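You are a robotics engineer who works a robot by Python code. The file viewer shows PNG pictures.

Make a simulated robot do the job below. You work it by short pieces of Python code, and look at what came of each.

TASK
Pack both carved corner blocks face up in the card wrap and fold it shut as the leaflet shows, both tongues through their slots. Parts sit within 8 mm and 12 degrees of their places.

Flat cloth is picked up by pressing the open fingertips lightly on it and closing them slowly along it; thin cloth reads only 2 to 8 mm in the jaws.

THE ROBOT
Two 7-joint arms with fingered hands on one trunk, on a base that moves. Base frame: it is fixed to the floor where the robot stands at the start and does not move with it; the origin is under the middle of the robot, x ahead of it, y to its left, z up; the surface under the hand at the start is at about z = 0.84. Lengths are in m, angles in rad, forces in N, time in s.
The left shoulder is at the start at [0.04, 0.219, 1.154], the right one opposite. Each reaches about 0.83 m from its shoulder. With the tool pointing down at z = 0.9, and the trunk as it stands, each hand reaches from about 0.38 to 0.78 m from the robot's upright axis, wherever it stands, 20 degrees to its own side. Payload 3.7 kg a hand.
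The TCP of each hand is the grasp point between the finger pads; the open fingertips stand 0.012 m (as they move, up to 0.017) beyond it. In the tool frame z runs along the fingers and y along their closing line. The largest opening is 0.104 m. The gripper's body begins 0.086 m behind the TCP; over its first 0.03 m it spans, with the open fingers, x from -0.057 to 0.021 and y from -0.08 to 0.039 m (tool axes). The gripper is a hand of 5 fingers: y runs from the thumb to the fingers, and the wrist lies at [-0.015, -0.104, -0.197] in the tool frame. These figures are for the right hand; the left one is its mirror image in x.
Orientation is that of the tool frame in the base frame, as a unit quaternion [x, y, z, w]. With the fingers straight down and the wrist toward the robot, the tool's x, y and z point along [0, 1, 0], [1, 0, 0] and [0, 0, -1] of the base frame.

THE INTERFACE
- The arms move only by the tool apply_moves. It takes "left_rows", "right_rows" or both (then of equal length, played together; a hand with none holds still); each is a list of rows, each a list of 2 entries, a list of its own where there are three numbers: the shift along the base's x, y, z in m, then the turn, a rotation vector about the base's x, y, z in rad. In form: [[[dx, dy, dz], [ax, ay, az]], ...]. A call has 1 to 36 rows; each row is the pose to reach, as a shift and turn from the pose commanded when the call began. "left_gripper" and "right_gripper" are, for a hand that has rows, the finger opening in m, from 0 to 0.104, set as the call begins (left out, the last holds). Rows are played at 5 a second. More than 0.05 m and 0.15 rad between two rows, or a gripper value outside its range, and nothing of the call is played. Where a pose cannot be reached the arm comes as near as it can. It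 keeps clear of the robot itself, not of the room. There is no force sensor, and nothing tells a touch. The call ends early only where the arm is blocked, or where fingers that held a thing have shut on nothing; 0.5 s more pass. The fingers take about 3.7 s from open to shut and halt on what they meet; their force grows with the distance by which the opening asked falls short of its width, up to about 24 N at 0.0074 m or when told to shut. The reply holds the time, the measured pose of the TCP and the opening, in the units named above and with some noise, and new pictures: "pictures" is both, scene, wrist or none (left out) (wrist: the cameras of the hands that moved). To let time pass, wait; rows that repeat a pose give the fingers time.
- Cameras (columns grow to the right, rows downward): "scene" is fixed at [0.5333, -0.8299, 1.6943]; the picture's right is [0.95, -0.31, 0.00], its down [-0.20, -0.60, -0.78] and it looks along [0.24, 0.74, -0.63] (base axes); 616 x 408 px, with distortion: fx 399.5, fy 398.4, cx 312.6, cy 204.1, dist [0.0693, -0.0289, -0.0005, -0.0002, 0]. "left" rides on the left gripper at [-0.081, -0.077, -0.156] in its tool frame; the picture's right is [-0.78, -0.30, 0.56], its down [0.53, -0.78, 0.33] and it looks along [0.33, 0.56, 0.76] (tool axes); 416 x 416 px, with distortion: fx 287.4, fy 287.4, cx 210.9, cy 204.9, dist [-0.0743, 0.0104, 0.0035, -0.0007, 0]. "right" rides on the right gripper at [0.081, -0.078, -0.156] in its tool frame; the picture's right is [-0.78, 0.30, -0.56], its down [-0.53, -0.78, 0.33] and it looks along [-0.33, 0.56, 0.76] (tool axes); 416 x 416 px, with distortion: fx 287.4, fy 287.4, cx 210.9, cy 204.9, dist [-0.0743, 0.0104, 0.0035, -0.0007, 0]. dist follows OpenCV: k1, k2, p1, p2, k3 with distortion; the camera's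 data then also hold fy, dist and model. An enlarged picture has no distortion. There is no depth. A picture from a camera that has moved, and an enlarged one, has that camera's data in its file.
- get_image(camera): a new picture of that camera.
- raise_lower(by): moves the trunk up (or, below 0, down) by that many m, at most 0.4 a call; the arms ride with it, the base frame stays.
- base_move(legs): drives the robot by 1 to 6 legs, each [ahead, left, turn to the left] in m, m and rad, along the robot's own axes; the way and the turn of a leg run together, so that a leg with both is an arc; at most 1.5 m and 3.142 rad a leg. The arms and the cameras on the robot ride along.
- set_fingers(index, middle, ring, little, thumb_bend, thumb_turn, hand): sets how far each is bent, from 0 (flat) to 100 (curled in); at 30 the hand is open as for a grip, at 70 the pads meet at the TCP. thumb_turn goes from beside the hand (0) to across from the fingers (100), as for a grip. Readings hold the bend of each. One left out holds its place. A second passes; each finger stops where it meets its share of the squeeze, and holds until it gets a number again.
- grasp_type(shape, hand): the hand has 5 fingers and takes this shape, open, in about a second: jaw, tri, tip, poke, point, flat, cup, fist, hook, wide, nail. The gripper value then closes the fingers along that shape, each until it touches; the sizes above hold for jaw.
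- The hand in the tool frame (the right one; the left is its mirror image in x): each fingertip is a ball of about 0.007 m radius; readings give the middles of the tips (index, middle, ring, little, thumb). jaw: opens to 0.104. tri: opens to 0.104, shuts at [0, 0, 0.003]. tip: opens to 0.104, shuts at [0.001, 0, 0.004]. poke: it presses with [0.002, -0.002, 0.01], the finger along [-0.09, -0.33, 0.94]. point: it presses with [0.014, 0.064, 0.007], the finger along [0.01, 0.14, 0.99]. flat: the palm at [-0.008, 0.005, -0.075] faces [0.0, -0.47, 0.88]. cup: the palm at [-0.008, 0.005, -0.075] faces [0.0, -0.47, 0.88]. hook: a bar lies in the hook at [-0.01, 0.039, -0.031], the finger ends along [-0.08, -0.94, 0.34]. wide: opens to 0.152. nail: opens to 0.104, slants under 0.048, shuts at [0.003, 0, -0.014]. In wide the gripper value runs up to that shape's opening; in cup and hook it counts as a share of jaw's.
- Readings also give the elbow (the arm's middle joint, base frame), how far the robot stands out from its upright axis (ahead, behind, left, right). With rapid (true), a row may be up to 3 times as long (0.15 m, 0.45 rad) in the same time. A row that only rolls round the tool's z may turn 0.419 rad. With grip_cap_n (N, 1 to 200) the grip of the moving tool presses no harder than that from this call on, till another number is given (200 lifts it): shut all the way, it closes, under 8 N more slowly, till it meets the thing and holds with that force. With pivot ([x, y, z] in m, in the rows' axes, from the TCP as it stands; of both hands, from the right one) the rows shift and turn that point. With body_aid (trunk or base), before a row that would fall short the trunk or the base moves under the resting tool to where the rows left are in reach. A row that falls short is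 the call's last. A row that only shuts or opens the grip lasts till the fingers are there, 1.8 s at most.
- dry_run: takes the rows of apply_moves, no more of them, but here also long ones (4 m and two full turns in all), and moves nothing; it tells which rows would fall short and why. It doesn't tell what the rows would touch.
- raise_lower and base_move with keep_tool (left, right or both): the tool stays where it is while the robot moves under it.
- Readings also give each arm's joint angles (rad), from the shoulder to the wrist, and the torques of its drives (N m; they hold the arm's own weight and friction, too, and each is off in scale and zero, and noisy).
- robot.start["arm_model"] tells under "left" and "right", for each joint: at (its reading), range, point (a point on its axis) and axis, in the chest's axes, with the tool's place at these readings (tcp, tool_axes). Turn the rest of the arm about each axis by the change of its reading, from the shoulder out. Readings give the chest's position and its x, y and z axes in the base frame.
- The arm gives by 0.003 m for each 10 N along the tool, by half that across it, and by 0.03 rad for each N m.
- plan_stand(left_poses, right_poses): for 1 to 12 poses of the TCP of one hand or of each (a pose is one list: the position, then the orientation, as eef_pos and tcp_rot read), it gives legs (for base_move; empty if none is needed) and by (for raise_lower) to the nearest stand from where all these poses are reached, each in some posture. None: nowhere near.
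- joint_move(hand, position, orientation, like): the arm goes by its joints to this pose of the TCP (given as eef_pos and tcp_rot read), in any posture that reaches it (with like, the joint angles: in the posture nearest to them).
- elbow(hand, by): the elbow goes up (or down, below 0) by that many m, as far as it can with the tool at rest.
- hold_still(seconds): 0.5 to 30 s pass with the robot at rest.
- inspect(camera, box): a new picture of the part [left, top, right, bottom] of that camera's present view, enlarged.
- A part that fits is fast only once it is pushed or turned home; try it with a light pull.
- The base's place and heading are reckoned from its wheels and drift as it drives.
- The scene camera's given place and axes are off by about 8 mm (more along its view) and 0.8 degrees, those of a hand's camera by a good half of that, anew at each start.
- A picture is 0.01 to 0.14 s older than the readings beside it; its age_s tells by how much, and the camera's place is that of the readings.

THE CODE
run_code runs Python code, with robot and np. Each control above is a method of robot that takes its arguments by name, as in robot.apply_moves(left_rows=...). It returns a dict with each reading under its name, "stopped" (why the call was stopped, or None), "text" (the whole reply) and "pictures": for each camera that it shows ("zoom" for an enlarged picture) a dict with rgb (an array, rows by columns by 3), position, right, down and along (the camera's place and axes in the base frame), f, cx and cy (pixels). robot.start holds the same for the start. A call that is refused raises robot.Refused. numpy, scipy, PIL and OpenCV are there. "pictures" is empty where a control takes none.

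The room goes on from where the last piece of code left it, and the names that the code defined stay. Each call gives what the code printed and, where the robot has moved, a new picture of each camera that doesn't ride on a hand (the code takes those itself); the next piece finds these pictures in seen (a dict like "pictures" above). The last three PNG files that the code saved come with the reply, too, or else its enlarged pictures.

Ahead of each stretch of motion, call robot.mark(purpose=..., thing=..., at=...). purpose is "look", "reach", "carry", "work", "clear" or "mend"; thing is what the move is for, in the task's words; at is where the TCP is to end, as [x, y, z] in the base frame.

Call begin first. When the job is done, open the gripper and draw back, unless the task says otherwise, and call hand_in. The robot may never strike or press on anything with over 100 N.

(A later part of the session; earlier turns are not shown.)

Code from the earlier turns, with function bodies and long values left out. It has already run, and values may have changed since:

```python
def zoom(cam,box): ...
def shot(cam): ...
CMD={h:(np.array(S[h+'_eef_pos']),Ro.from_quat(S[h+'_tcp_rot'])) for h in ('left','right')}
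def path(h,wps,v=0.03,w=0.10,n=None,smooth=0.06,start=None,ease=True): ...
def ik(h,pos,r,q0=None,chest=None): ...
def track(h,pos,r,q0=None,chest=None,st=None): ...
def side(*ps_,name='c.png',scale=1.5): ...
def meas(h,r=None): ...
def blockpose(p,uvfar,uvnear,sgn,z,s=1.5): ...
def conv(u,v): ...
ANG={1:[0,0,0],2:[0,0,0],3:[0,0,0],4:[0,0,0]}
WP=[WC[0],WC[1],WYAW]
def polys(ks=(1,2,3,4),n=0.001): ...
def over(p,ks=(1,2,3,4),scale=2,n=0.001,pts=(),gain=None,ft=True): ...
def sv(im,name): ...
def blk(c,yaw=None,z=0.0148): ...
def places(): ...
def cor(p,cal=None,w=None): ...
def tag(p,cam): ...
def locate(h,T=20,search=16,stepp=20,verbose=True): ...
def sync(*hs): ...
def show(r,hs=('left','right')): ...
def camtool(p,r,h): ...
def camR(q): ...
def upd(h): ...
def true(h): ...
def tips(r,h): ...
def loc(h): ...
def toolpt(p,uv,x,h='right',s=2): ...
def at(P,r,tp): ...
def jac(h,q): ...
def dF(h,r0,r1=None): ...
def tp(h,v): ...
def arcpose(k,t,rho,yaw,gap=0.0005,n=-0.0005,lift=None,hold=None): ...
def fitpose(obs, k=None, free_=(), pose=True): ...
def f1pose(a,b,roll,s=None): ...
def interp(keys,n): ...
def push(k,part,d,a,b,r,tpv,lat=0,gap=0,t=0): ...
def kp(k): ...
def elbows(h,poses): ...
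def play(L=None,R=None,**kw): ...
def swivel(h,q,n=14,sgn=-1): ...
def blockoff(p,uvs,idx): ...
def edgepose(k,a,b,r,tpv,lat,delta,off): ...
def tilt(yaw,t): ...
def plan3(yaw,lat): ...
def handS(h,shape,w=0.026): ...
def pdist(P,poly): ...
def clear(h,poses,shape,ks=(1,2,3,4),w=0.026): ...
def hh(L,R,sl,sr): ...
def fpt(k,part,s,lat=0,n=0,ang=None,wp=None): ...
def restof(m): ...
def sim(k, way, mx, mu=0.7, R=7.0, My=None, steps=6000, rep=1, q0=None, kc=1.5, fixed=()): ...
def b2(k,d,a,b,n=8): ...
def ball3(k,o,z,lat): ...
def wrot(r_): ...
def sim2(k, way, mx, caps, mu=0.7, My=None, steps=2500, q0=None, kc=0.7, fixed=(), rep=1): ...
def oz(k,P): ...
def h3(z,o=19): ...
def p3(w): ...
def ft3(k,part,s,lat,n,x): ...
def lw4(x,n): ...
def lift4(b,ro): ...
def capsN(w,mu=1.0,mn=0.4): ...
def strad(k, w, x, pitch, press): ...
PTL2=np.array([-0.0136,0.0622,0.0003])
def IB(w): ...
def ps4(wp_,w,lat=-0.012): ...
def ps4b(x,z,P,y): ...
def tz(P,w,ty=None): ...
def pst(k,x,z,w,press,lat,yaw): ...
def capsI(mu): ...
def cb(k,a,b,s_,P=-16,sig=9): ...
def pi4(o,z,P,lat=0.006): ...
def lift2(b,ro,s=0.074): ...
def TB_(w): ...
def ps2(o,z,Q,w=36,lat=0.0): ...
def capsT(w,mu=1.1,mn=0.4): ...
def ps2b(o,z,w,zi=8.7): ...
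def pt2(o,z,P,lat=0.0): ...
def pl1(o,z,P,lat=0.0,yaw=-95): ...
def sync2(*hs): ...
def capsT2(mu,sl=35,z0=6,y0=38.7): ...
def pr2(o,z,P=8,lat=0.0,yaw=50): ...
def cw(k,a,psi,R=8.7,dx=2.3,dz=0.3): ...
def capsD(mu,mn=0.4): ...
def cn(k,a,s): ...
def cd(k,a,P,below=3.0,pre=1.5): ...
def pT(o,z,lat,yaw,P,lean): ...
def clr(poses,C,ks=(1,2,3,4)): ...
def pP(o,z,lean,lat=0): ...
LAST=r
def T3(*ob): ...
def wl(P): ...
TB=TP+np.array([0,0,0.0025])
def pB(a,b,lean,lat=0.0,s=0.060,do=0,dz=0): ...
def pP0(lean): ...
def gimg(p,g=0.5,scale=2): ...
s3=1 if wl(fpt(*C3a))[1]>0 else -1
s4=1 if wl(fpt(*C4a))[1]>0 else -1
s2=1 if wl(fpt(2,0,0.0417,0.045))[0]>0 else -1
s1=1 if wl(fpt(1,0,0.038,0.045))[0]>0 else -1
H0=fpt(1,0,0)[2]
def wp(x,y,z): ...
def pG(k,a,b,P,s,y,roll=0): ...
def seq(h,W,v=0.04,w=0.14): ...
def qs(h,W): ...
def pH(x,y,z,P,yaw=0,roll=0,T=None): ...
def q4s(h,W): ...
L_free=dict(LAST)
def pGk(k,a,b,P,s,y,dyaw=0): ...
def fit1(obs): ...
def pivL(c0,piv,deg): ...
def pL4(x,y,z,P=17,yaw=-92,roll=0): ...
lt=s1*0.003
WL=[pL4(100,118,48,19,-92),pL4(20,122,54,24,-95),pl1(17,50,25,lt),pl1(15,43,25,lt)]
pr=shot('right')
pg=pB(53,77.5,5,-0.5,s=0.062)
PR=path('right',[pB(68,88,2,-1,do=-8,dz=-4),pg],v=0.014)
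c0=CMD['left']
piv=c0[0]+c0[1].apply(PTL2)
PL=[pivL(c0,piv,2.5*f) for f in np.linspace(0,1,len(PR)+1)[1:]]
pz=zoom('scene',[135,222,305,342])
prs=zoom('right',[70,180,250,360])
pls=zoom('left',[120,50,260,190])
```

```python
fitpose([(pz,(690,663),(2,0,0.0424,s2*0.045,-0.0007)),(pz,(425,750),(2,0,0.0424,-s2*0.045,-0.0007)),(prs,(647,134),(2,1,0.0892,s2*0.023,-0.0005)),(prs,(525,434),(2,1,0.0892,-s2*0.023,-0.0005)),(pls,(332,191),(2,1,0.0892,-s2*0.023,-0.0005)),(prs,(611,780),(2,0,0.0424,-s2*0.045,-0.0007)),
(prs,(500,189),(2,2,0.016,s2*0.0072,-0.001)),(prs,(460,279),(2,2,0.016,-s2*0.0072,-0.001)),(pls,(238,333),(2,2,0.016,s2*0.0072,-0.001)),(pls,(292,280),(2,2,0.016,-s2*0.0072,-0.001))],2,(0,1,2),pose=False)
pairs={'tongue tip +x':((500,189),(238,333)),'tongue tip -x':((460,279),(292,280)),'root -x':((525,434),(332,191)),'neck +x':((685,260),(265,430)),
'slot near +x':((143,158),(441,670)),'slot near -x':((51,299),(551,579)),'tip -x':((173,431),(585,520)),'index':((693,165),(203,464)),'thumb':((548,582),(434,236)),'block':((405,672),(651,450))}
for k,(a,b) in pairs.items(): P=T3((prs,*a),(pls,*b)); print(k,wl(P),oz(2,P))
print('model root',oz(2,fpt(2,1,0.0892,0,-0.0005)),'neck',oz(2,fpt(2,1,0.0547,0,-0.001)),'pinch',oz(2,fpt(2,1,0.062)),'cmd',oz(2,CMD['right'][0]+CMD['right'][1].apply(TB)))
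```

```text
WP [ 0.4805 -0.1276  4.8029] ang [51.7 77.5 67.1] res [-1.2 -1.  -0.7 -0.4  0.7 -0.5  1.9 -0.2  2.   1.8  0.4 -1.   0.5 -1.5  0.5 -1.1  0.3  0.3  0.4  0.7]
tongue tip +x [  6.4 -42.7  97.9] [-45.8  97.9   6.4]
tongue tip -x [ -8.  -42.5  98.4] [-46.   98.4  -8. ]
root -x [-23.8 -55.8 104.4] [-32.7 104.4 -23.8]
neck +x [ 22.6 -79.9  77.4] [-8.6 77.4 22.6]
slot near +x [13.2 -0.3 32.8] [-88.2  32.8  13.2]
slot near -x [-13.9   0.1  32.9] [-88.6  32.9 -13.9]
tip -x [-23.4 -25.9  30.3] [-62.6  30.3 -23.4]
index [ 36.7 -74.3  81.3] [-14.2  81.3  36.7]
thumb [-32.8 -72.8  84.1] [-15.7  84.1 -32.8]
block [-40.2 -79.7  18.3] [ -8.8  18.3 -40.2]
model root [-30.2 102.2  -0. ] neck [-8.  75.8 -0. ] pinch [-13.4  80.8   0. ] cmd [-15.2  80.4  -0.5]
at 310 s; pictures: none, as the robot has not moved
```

```python
from scipy.optimize import fsolve
def ab_root(y,z,x0=(60,110)):
    f=lambda v: (lambda P:[P[1]-y,P[2]-z])(wl0(fpt(2,1,0.0887,ang=[v[0],v[1],90])))
    return fsolve(f,x0)
def wl0(P):
    d=np.array(P)-np.array([WP[0],WP[1],0]); c,s=np.cos(np.radians(WP[2])),np.sin(np.radians(WP[2]))
    return np.array([c*d[0]+s*d[1],-s*d[0]+c*d[1],d[2]-H0])*1000
LAT=-2.3
def pR(y,z,lean=2):
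    a,b=ab_root(y,z); return pB(a,b,lean,LAT,s=0.0625,do=0.0,dz=-1.5)
for yz in [(-45,80),(-42,60),(-41,50),(-38,44),(-28,42),(-20,38),(-12,33)]:
    a,b=ab_root(*yz); print(yz,np.round([a,b],1),wl(fpt(2,2,0.016,ang=[a,b,67])))
cr=(CMD['right'][0]+wp(-1.8,0,0)-wp(0,0,0),CMD['right'][1])
c0=CMD['left']; piv=c0[0]+c0[1].apply(PTL2)
r=play([pivL(c0,piv,d) for d in (0.5,1.5,2.5,2.5,2.5)],[cr]*5,rg=0.034,grip_cap_n=8)
print(LAST['right_width'])
assert LAST['right_width']>0.038 and not LAST['stopped']
W=[pR(-47,85,4),pR(-42,63,3),pR(-41,50,3)]
PR=path('right',W,v=0.008)
robot.mark(purpose='mend',thing="tongue of flap 2 (bend its crease again)",at=[float(v) for v in pR(-12,33)[0]])
r=play(None,PR)
ANG[2]=list(ab_root(-41,50))+[67]
pz=zoom('scene',[135,222,305,342]); prs=zoom('right',[90,190,230,330]); pls=zoom('left',[140,90,260,210])
sv(over(pz,(1,2,3,4)),'a.png'); gimg(prs,0.45).save('b.png'); gimg(pls,0.45).save('c.png')
```

```text
(-45, 80) [ 45.1 100.2] [  0.  -31.5  71.4]
(-42, 60) [ 34.5 121.3] [ -0.  -30.3  49.1]
(-41, 50) [ 29.7 131. ] [  0.  -30.2  38.2]
(-38, 44) [ 31.8 133.8] [ -0.  -28.3  31.3]
(-28, 42) [ 48.6 124.4] [  0.  -20.   28.1]
(-20, 38) [ 61. 118.] [  0.  -13.5  23.4]
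(-12, 33) [ 73.4 111.1] [ 0.  -6.9 17.8]
left t 311.1 [0.4902 0.0186 0.8478] err mm [ 0.5 -0.7  0.9] deg [-0.7 -0.1 -0.4] w 0.0961 q [0.927, 0.565, -1.119, 1.351, 2.154, -0.942, -1.344] tq [11.67, 3.66, 3.61, 4.53, -0.05, 0.15, 0.09]
right t 311.1 [ 0.4832 -0.2018  0.9251] err mm [-1.2 -0.  -0.3] deg [-0.4  0.3 -0.1] w 0.0432 q [1.169, 1.005, -1.194, 2.065, 0.923, -1.262, 0.998] tq [7.79, 1.76, 4.31, 1.65, -0.68, 0.76, -0.05]
 elbows [0.2663, 0.3744, 0.9968] [0.2141, -0.4764, 1.0903]
0.0432
STOPPED stopped in row 7 (right hand): the held thing left the tool; the commanded pose is now the measured one
right t 313.6 [ 0.484  -0.193   0.8855] err mm [0. 0. 0.] deg [0. 0. 0.] w 0.034 q [1.093, 0.967, -1.237, 2.051, 0.787, -1.229, 1.04] tq [8.19, 1.71, 4.11, 2.49, -0.61, 0.56, -0.06]
 elbows [0.2686, 0.3727, 0.9937] [0.2176, -0.4701, 1.0686]
at 314 s; pictures: scene, a.png, b.png, c.png
```

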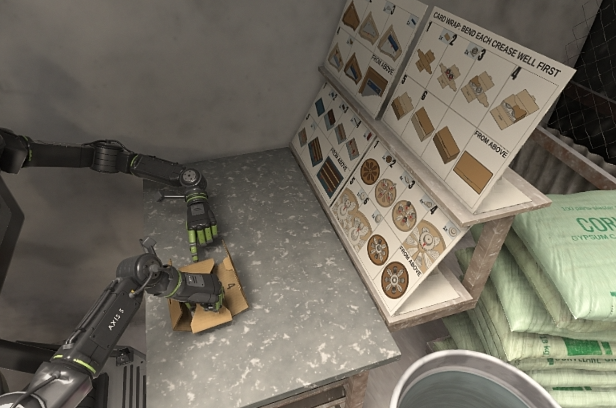

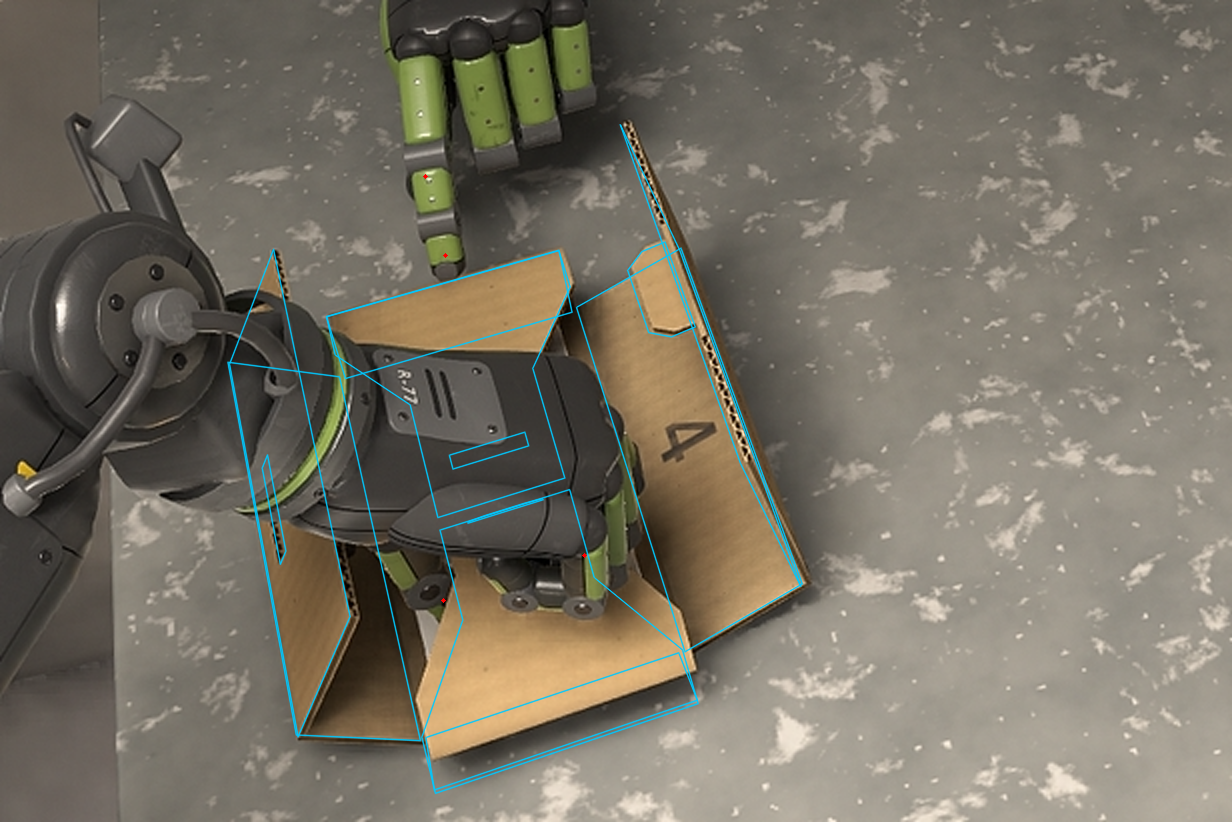

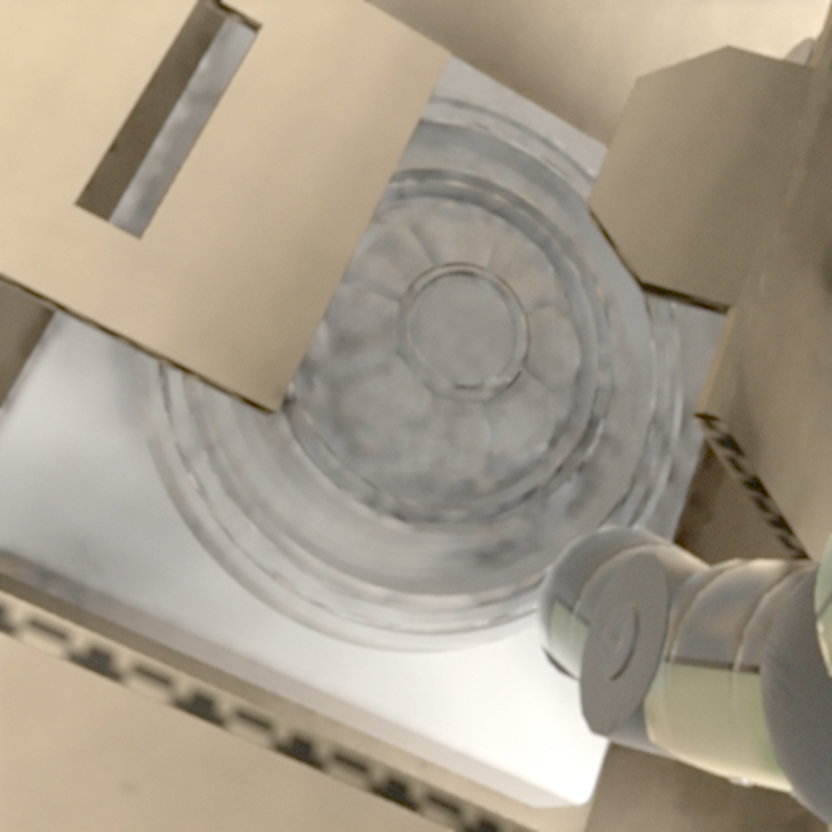

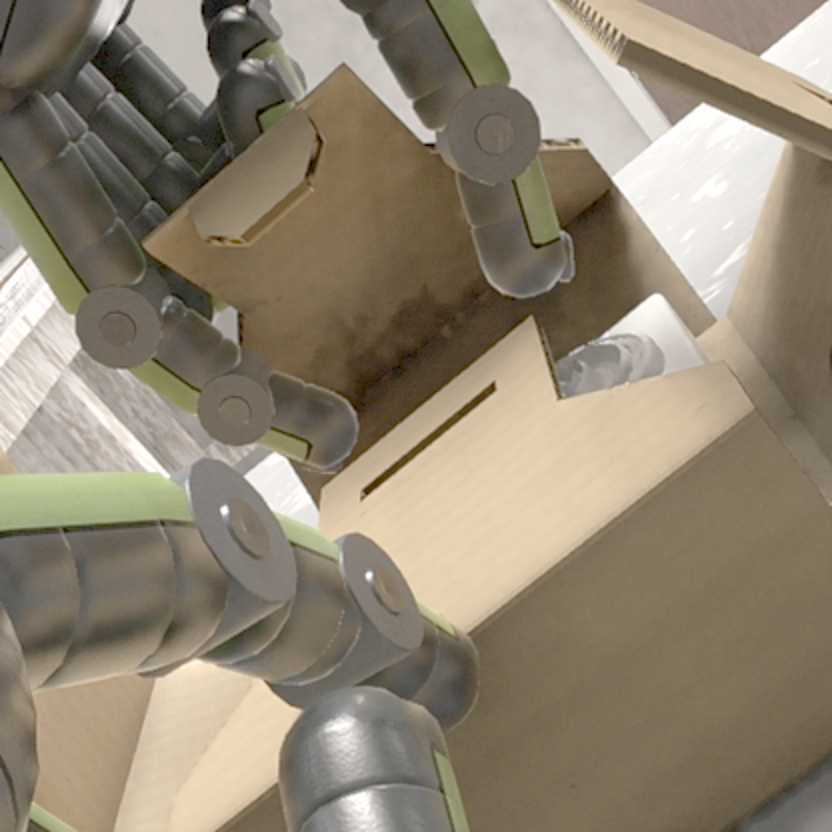

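```python
sync2('left','right')
cl=oz(1,CMD['left'][0]+CMD['left'][1].apply(PTL2)); print(cl)
print(wl(T3((prs,74,205),(pls,497,389))),wl(T3((prs,276,411),(pls,533,314))))
cr=CMD['right']
pg=pB(44,79,14,-2.0,s=0.066,do=1.5,dz=1.0)
PR=[cr,cr]+path('right',[pB(42,100,7,-2,s=0.064),pg],v=0.012)
PL=path('left',[pl1(2.5,38.5,27,lt),pl1(0.0,37,25,lt)],n=len(PR))
clear('right',PR[-1:],'tip',ks=(2,3,4),w=0.054)
robot.mark(purpose='mend',thing='flap 2 of the card wrap (take its neck again)',at=[float(v) for v in pg[0]])
r=play(PL,PR,rg=0.054)
ANG[2]=[44,79,67]; ANG[1]=[100,85,0]
print(dF('left',L_free))
pz=zoom('scene',[135,222,305,342]); prs=zoom('right',[70,180,250,360]); pls=zoom('left',[120,50,260,190])
sv(over(pz,(1,2,3,4)),'a.png'); gimg(prs,0.45).save('b.png'); gimg(pls,0.45).save('c.png')
```

```text
[ 4.1 44.2  3.2]
[-12.5   1.8  40.6] [-21.5 -24.9  40.5]
 clear 2 [59]
 clear 3 [25]
 clear 4 [26]
 clear tab [98]
left t 315.8 [0.4894 0.0172 0.8516] err mm [-0.5 -0.1  1. ] deg [-0.2  0.1  0.1] w 0.0001 q [0.99, 0.569, -1.18, 1.386, 2.066, -0.923, -1.213] tq [11.06, 3.45, 2.81, 4.06, -0.34, -0.03, 0.01]
right t 315.8 [ 0.4866 -0.2136  0.9301] err mm [ 0.9 -0.3 -0. ] deg [-0.2  0.1 -0. ] w 0.0522 q [1.105, 1.105, -1.126, 2.028, 1.065, -1.08, 0.929] tq [7.63, 2.21, 4.44, 1.83, -0.47, 0.8, -0.04]
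 elbows [0.2783, 0.374, 1.0101] [0.1849, -0.4946, 1.0925]
[0.3 0.2 6.7]
at 316 s; pictures: scene, a.png, b.png, c.png
```

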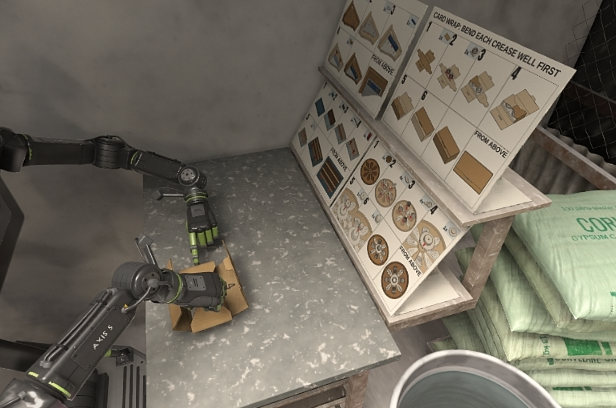

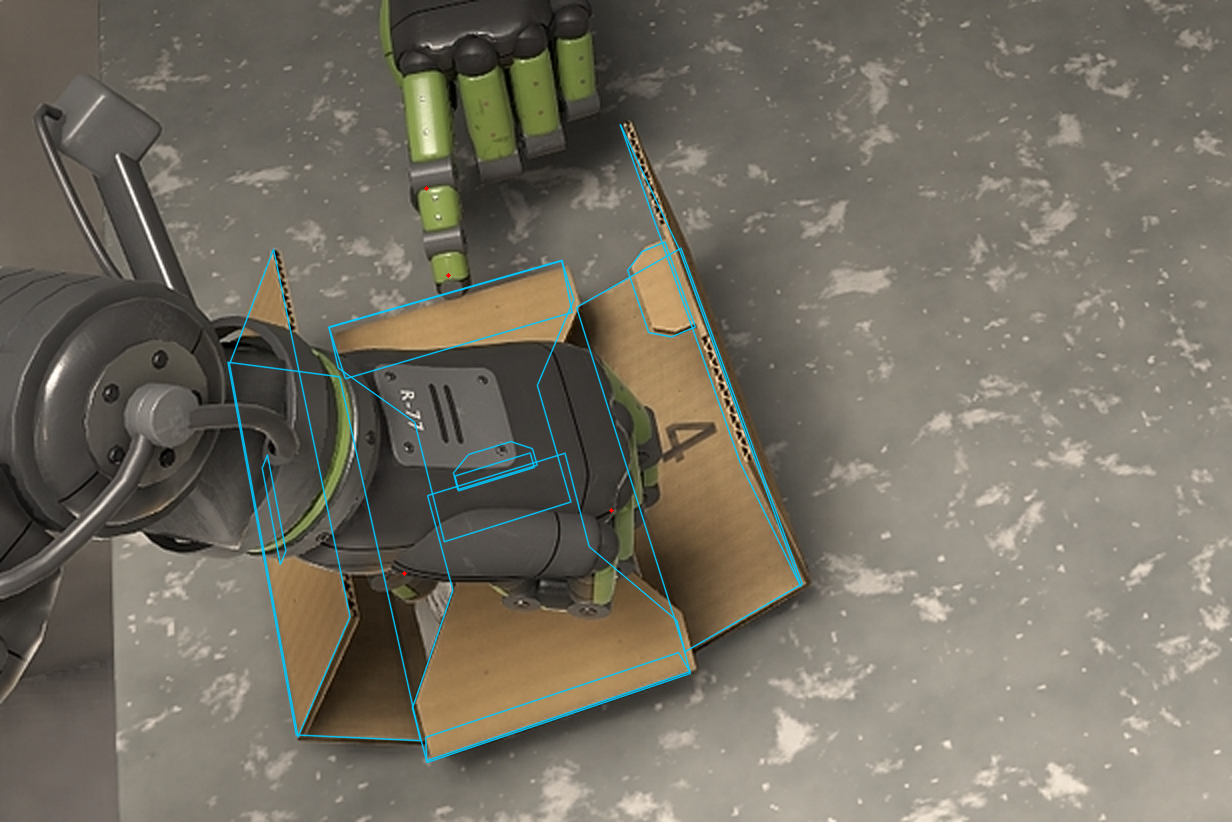

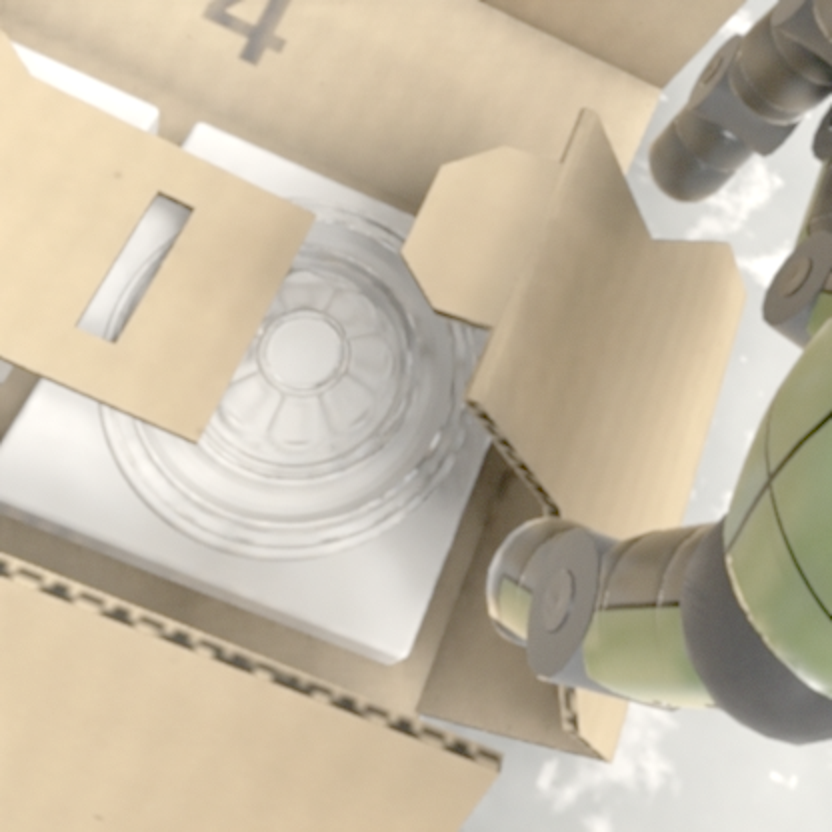

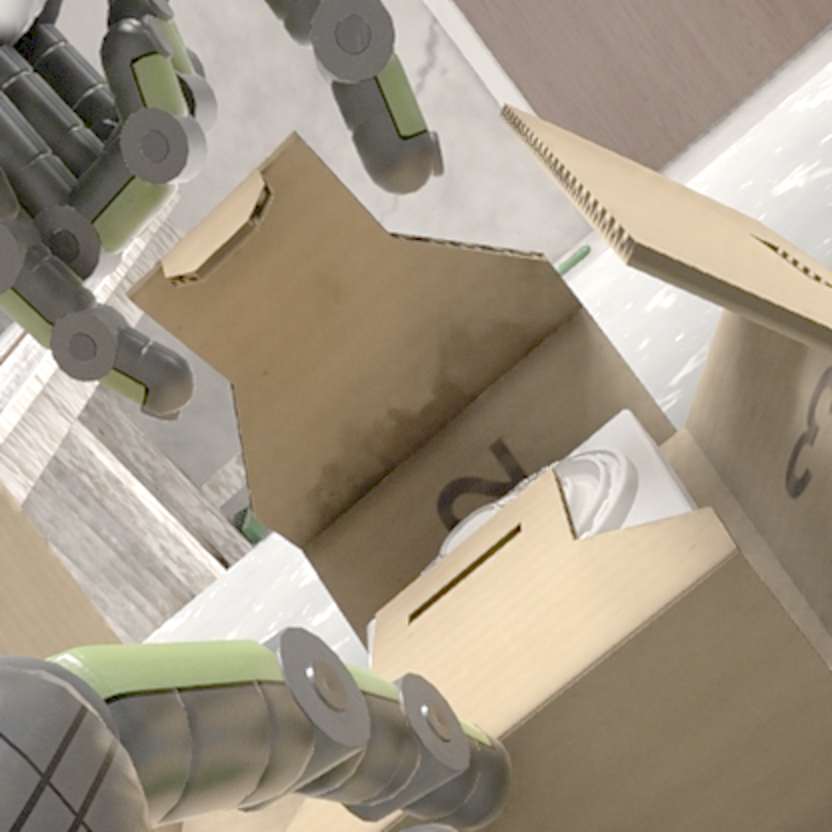

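```python
obs=[(pz,(353,612),(3,1,0.06,-s3*0.0885,0)),(pz,(298,738),(3,0,0.045,-s3*0.0885,0)),(pz,(746,461),(4,1,0.0785,-s4*0.0885,0)),(pz,(806,585),(4,0,0.048,-s4*0.0885,0)),(pz,(626,123),(4,1,0.0785,s4*0.0885,0)),(pz,(274,249),(3,1,0.06,s3*0.0885,0)),
(pz,(695,670),(2,0,0.0424,s2*0.045,-0.0007)),(pz,(430,759),(2,0,0.0424,-s2*0.045,-0.0007)),(prs,(586,108),(2,1,0.0892,s2*0.023,-0.0005)),(prs,(469,399),(2,1,0.0892,-s2*0.023,-0.0005)),(pls,(294,130),(2,1,0.0892,-s2*0.023,-0.0005)),(prs,(610,760),(2,0,0.0424,-s2*0.045,-0.0007))]
fitpose(obs,2,(0,1))
pairs={'tongue tip +x':((442,166),(195,270)),'tongue tip -x':((401,249),(252,215)),'root -x':((469,399),(294,130)),'neck +x':((652,239),(231,381)),
'slot near +x':((161,191),(409,626)),'slot near -x':((74,325),(522,530)),'tip -x':((198,441),(552,465)),'index':((686,166),(163,382)),'thumb':((548,580),(396,156))}
PT={}
for k,(a,b) in pairs.items(): P=T3((prs,*a),(pls,*b)); PT[k]=wl0(P); print(k,wl(P))
def offs(PT):
    A=PT['neck +x'][1:]; B=PT['root -x'][1:]; d=(B-A)/np.linalg.norm(B-A); nn=np.array([-d[1],d[0]])
    for k in ('index','thumb'):
        v=PT[k][1:]-A; print(k,'s',round(54.7+v@d,1),'out',round(v@nn+0.85,1))
offs(PT)
print('cmd',oz(2,CMD['right'][0]+CMD['right'][1].apply(TB)),'model',oz(2,fpt(2,1,0.066)))
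```

```text
WP [ 0.4816 -0.1276  4.7041] ang [47.5 79.5 67. ] res [-1.1  1.1 -0.2 -0.8 -0.2  0.  -0.1 -0.1 -0.1 -0.1 -0.  -0.4 -1.1 -0.4 -0.6 -0.6  1.  -1.   0.8 -1.4  2.2  0.7  1.7 -0.9]
tongue tip +x [  6.4 -47.8  98.8]
tongue tip -x [ -8.  -47.7  99.2]
root -x [-23.3 -63.  103.7]
neck +x [ 23.2 -84.1  75.3]
slot near +x [13.1 -6.  32.1]
slot near -x [-14.7  -5.7  32.6]
tip -x [-23.6 -32.3  30.7]
index [ 33.8 -83.4  84.3]
thumb [-34.6 -83.9  86. ]
index s 62.3 out 5.7
thumb s 63.3 out 7.1
cmd [-4.6 85.3 -3. ] model [-11.5  83.5   0. ]
at 316 s; pictures: none, as the robot has not moved
```

```python
dW=lambda x,y,z: wp(x,y,z)-wp(0,0,0)
cr=CMD['right']
PR=[(cr[0]+dW(0.4,7.2,1.1)*f,cr[1]) for f in (0.4,0.85,1)]
r=play(None,PR)
r=play(None,[CMD['right']]*7,rg=0.034,grip_cap_n=7.5)
print(LAST['right_width'])
prs=zoom('right',[70,180,250,360]); pls=zoom('left',[120,50,260,190])
gimg(prs,0.45).save('b.png'); gimg(pls,0.45).save('c.png')
```

```text
right t 316.8 [ 0.4854 -0.2079  0.9316] err mm [-0.1 -1.8  0.4] deg [-0.2  0.1 -0. ] w 0.0522 q [1.108, 1.087, -1.127, 2.033, 1.051, -1.096, 0.949] tq [7.66, 1.8, 4.35, 1.74, -0.39, 0.83, -0.07]
 elbows [0.2783, 0.374, 1.0101] [0.1882, -0.4919, 1.0903]
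right t 318.9 [ 0.4856 -0.2081  0.9318] err mm [ 0.1 -2.   0.6] deg [-0.2  0.1 -0. ] w 0.0399 q [1.108, 1.087, -1.126, 2.033, 1.051, -1.096, 0.948] tq [7.43, 1.72, 4.12, 1.66, -0.3, 0.69, -0.1]
 elbows [0.2783, 0.374, 1.0101] [0.1886, -0.4917, 1.0871]
0.0399
at 319 s; pictures: scene, b.png, c.png
```

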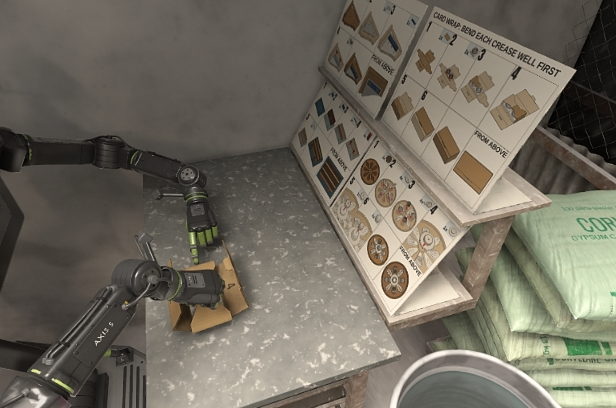

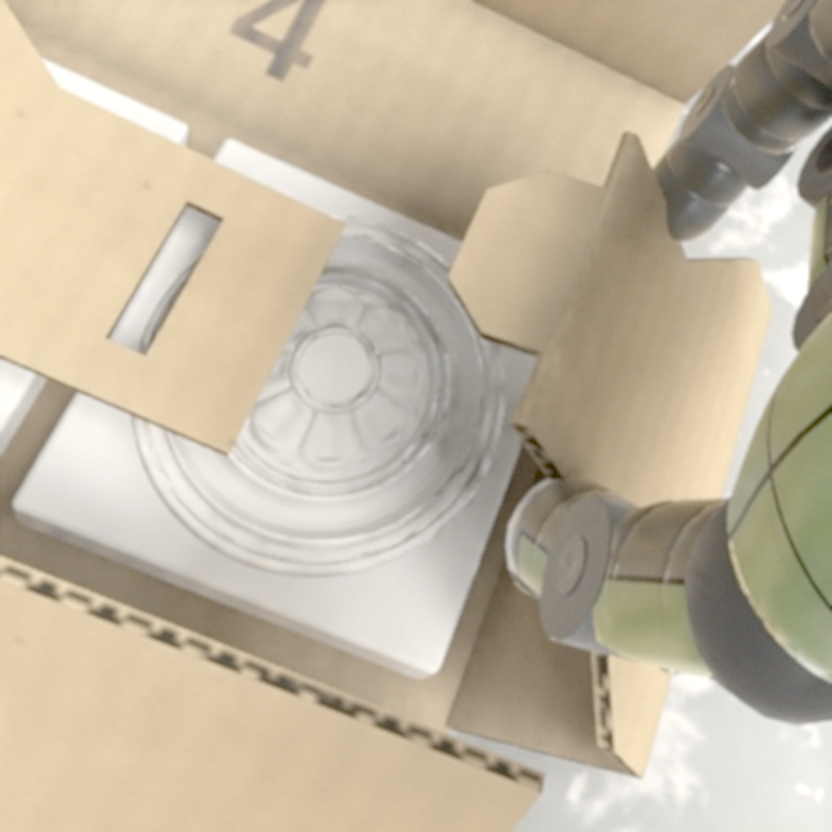

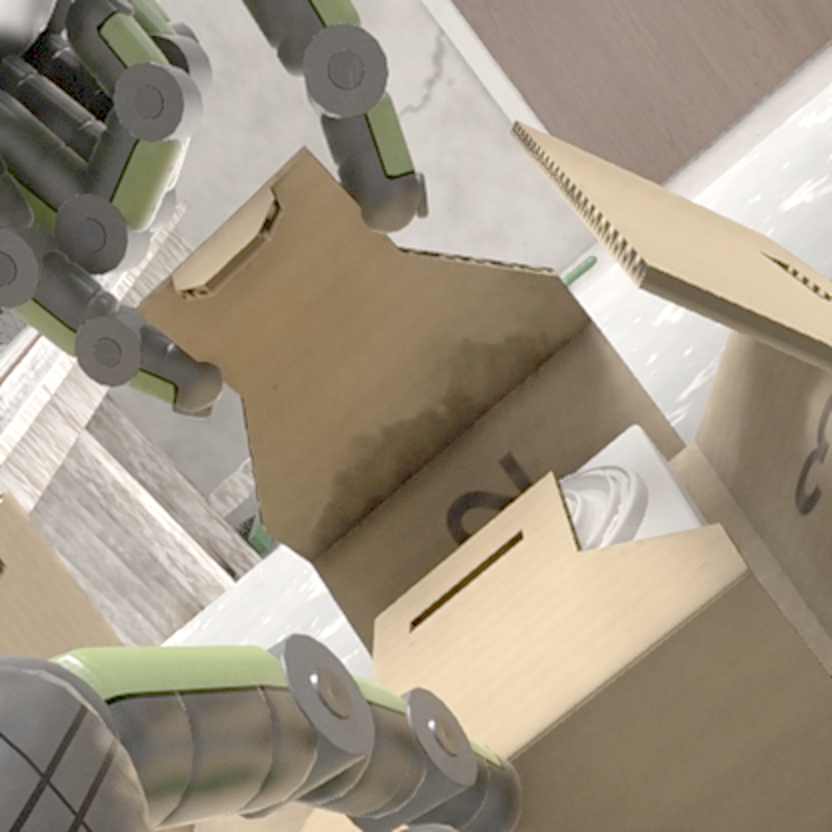

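```python
pairs={'root -x':((513,424),(304,145)),'neck +x':((688,260),(243,396)),'slot near +x':((189,202),(411,633)),'slot near -x':((106,336),(524,538)),'index':((689,206),(193,381)),'thumb':((564,537),(384,197))}
for k,(a,b) in pairs.items(): P=T3((prs,*a),(pls,*b)); PT[k]=wl0(P); print(k,wl(P))
offs(PT); print(dF('left',L_free),LAST['left_bend'],oz(1,np.array(tips(LAST,'left'))[0]))
cm=oz(2,CMD['right'][0]+CMD['right'][1].apply(TB)); print('cmd',cm,'model',oz(2,fpt(2,1,0.0675)))
LAT=cm[2]
def pR(y,z,lean=-5,s=0.0675,out=1.0):
    a,b=ab_root(y,z); o,zz,_=oz(2,fpt(2,1,s,0,-out/1000,ang=[a,b,90]))
    return at(ball3(2,o,zz,LAT/1000.),pP(0,0,lean)[1],TB)
print(oz(2,pR(-63.3,101.6,14)[0]+CMD['right'][1].apply(TB)))
W=[pR(-48,92,9),pR(-32,76,3),pR(-22,60,-3),pR(-19,51,-5)]
PR=path('right',W,v=0.008)
hh([CMD['left']],[pR(5,37)],'point','tip'); clear('right',[pR(5,37)],'tip',ks=(3,4),w=0.04)
robot.mark(purpose='mend',thing="tongue of flap 2 (bend its crease again)",at=[float(v) for v in pR(5,37)[0]])
r=play(None,PR)
ANG[2]=list(ab_root(-19,51))+[67]
prs=zoom('right',[110,200,230,320]); pls=zoom('left',[145,90,245,190])
gimg(prs,0.45).save('b.png'); gimg(pls,0.45).save('c.png')
```

```text
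root -x [-23.1 -61.9 104.9]
neck +x [ 23.7 -83.8  75.7]
slot near +x [13.5 -4.1 35.1]
slot near -x [-14.   -3.9  35.5]
index [ 28.1 -78.8  85.1]
thumb [-27.9 -76.8  86.9]
index s 65.2 out 2.5
thumb s 67.8 out 1.9
[-0.1 -1.6  9.3] [29.0, 100.0, 100.0, 100.0, 99.0, 87.0] [ 0.5 40.8  0.6]
cmd [-11.8  86.4  -2.6] model [-12.4  84.7   0. ]
[-11.6  85.3  -2.6]
 hands [91]
 clear 3 [-3]
 clear 4 [9]
 clear tab [51]
right t 321.2 [ 0.4825 -0.1689  0.8951] err mm [ 0.2 -1.1  1.2] deg [ 0.  -0.1  0.1] w 0.0396 q [1.148, 0.824, -1.279, 2.065, 0.696, -1.449, 1.075] tq [7.85, 0.86, 3.66, 2.09, -0.64, 0.44, -0.07]
 elbows [0.2783, 0.374, 1.0101] [0.2501, -0.4402, 1.0676]
at 321 s; pictures: scene, b.png, c.png
```

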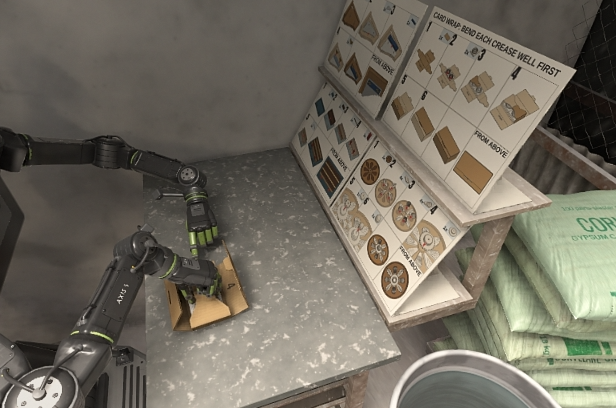

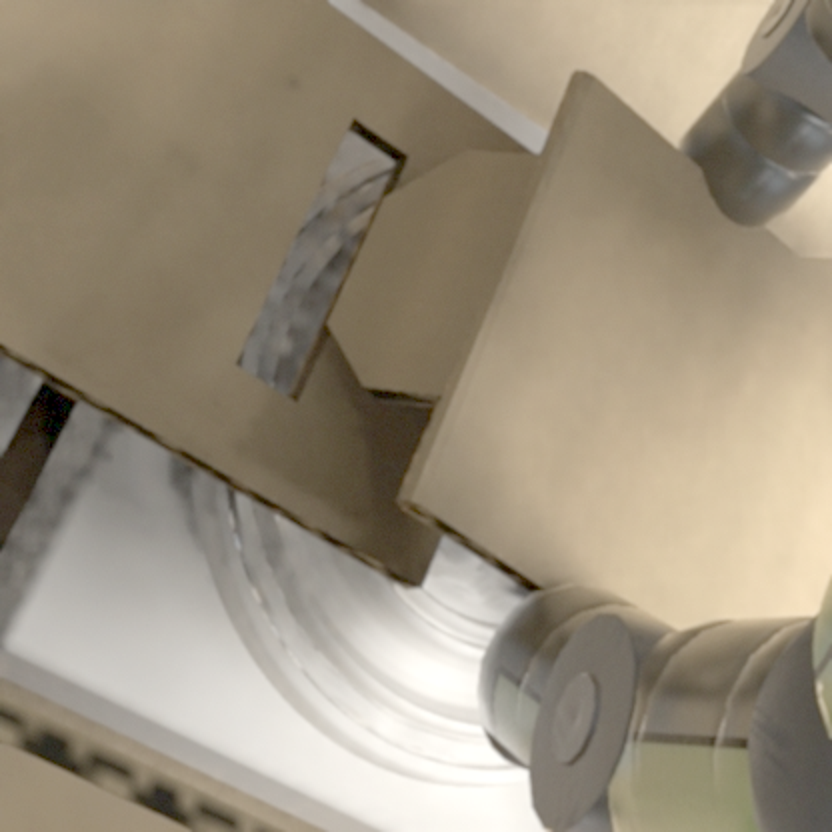

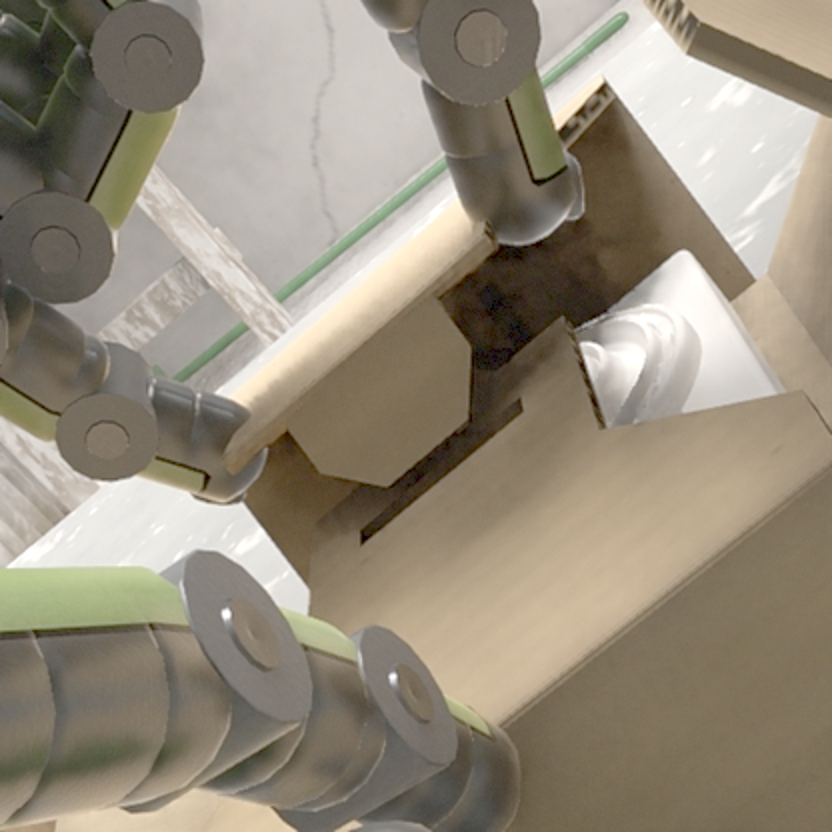

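```python
pairs={'tongue tip +x':((386,194),(386,488)),'tongue tip -x':((326,323),(467,421)),'sh +x':((470,150),(322,475)),'sh -x':((362,386),(471,350)),
'slot near +x':((354,119),(361,547)),'slot near -x':((236,363),(524,409)),'slot far -x':((297,402),(520,396)),'tip -x':((421,584),(565,315)),'root -x':((398,499),(492,232)),'root +x':((580,71),(227,463)),'thumb':((546,668),(522,197))}
for k,(a,b) in pairs.items(): P=T3((prs,*a),(pls,*b)); PT[k]=wl0(P); print(k,wl(P))
print(ANG[3],ANG[4],wl(fpt(3,1,0.06)),wl(fpt(4,2,0.016)))
pl=shot('left'); gimg(pl,0.55).save('a.png')
pz=zoom('scene',[145,250,255,335]); gimg(pz,0.6).save('b.png')
```

```text
tongue tip +x [  7.8 -10.7  37.2]
tongue tip -x [ -6.4 -10.7  37.1]
sh +x [ 13.9 -14.5  42.9]
sh -x [-12.4 -14.1  43. ]
slot near +x [14.3 -5.3 34.7]
slot near -x [-13.7  -5.1  35.2]
slot far -x [-13.6 -12.3  34.7]
tip -x [-22.6 -31.6  33.9]
root -x [-23.4 -17.3  52.3]
root +x [ 23.2 -18.2  51.5]
thumb [-27.9 -39.1  48.1]
[np.float64(34.51257101804969), np.float64(82.85795823150234), 0] [np.float64(19.952655333848227), np.float64(80.33766366642543), 89] [-57.    0.   78.8] [62.8 -0.  91. ]
at 321 s; pictures: a.png, b.png
```

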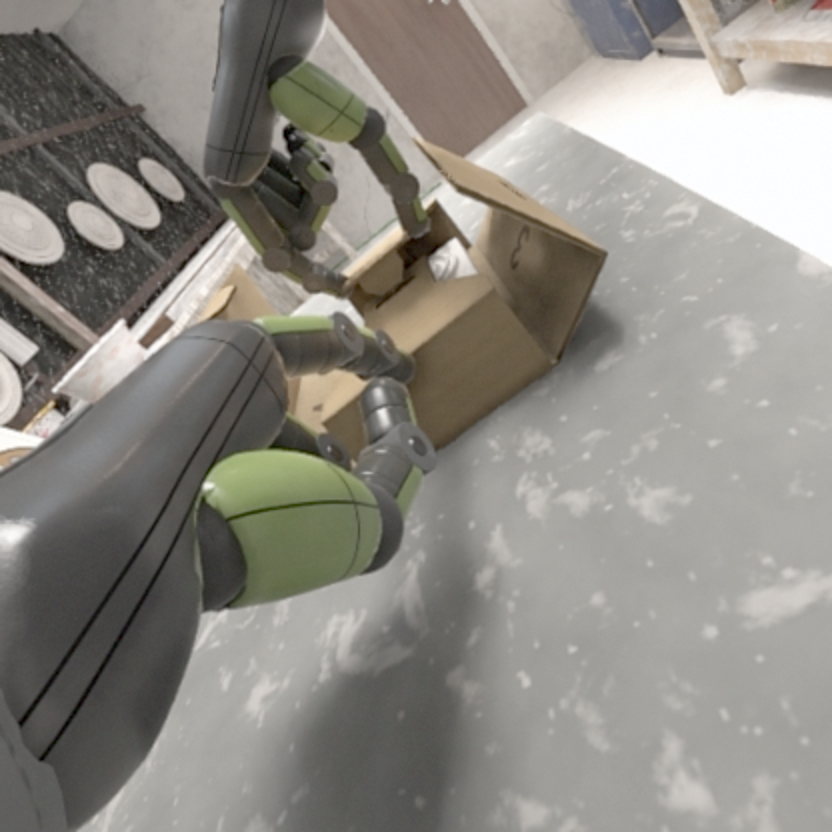

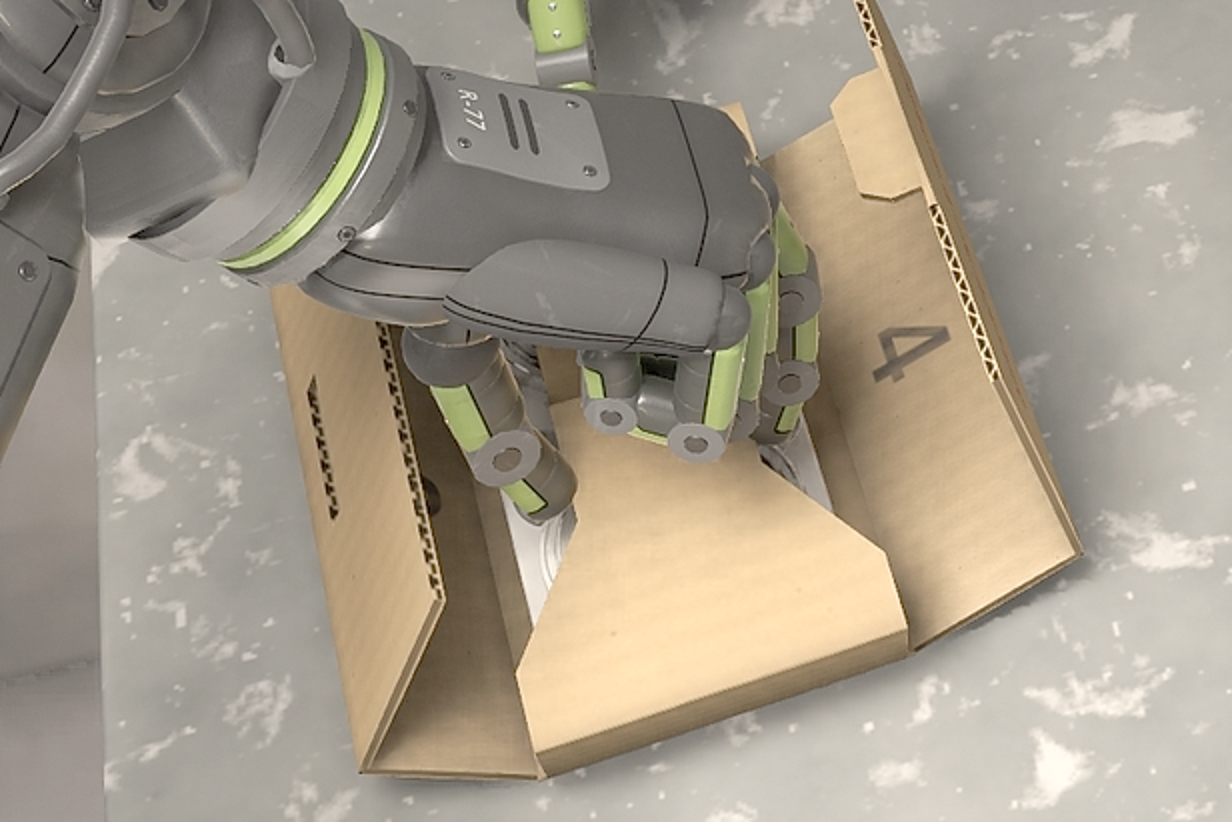

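```python
LAT=LAT-0.4
pts=[(-17,50),(-14.5,48),(-12,45.7),(-8,44.8),(-4,44),(0,42),(3,39.8),(5.5,37.6),(7.3,35.8),(8.3,34.5)]
PR=[pR(*p) for p in pts]
r=play(None,PR)
ANG[2]=list(ab_root(6.5,35))+[150]
print(dF('left',L_free))
pz=zoom('scene',[135,222,305,342])
prs=zoom('right',[110,200,230,320]); pls=zoom('left',[145,100,245,200])
sv(over(pz,(1,2,3,4)),'a.png'); gimg(prs,0.45).save('b.png'); gimg(pls,0.45).save('c.png')
```

```text
right t 323.6 [ 0.4796 -0.1402  0.8835] err mm [-0.1  0.5  1.4] deg [ 0.2 -0.1  0.1] w 0.0394 q [1.143, 0.744, -1.319, 2.047, 0.649, -1.478, 1.133] tq [7.84, -0.66, 3.53, 2.38, -0.47, 0.72, -0.06]
 elbows [0.2783, 0.374, 1.0101] [0.2682, -0.4205, 1.0592]
[ 0.1 -1.1  8.6]
at 324 s; pictures: scene, a.png, b.png, c.png
```

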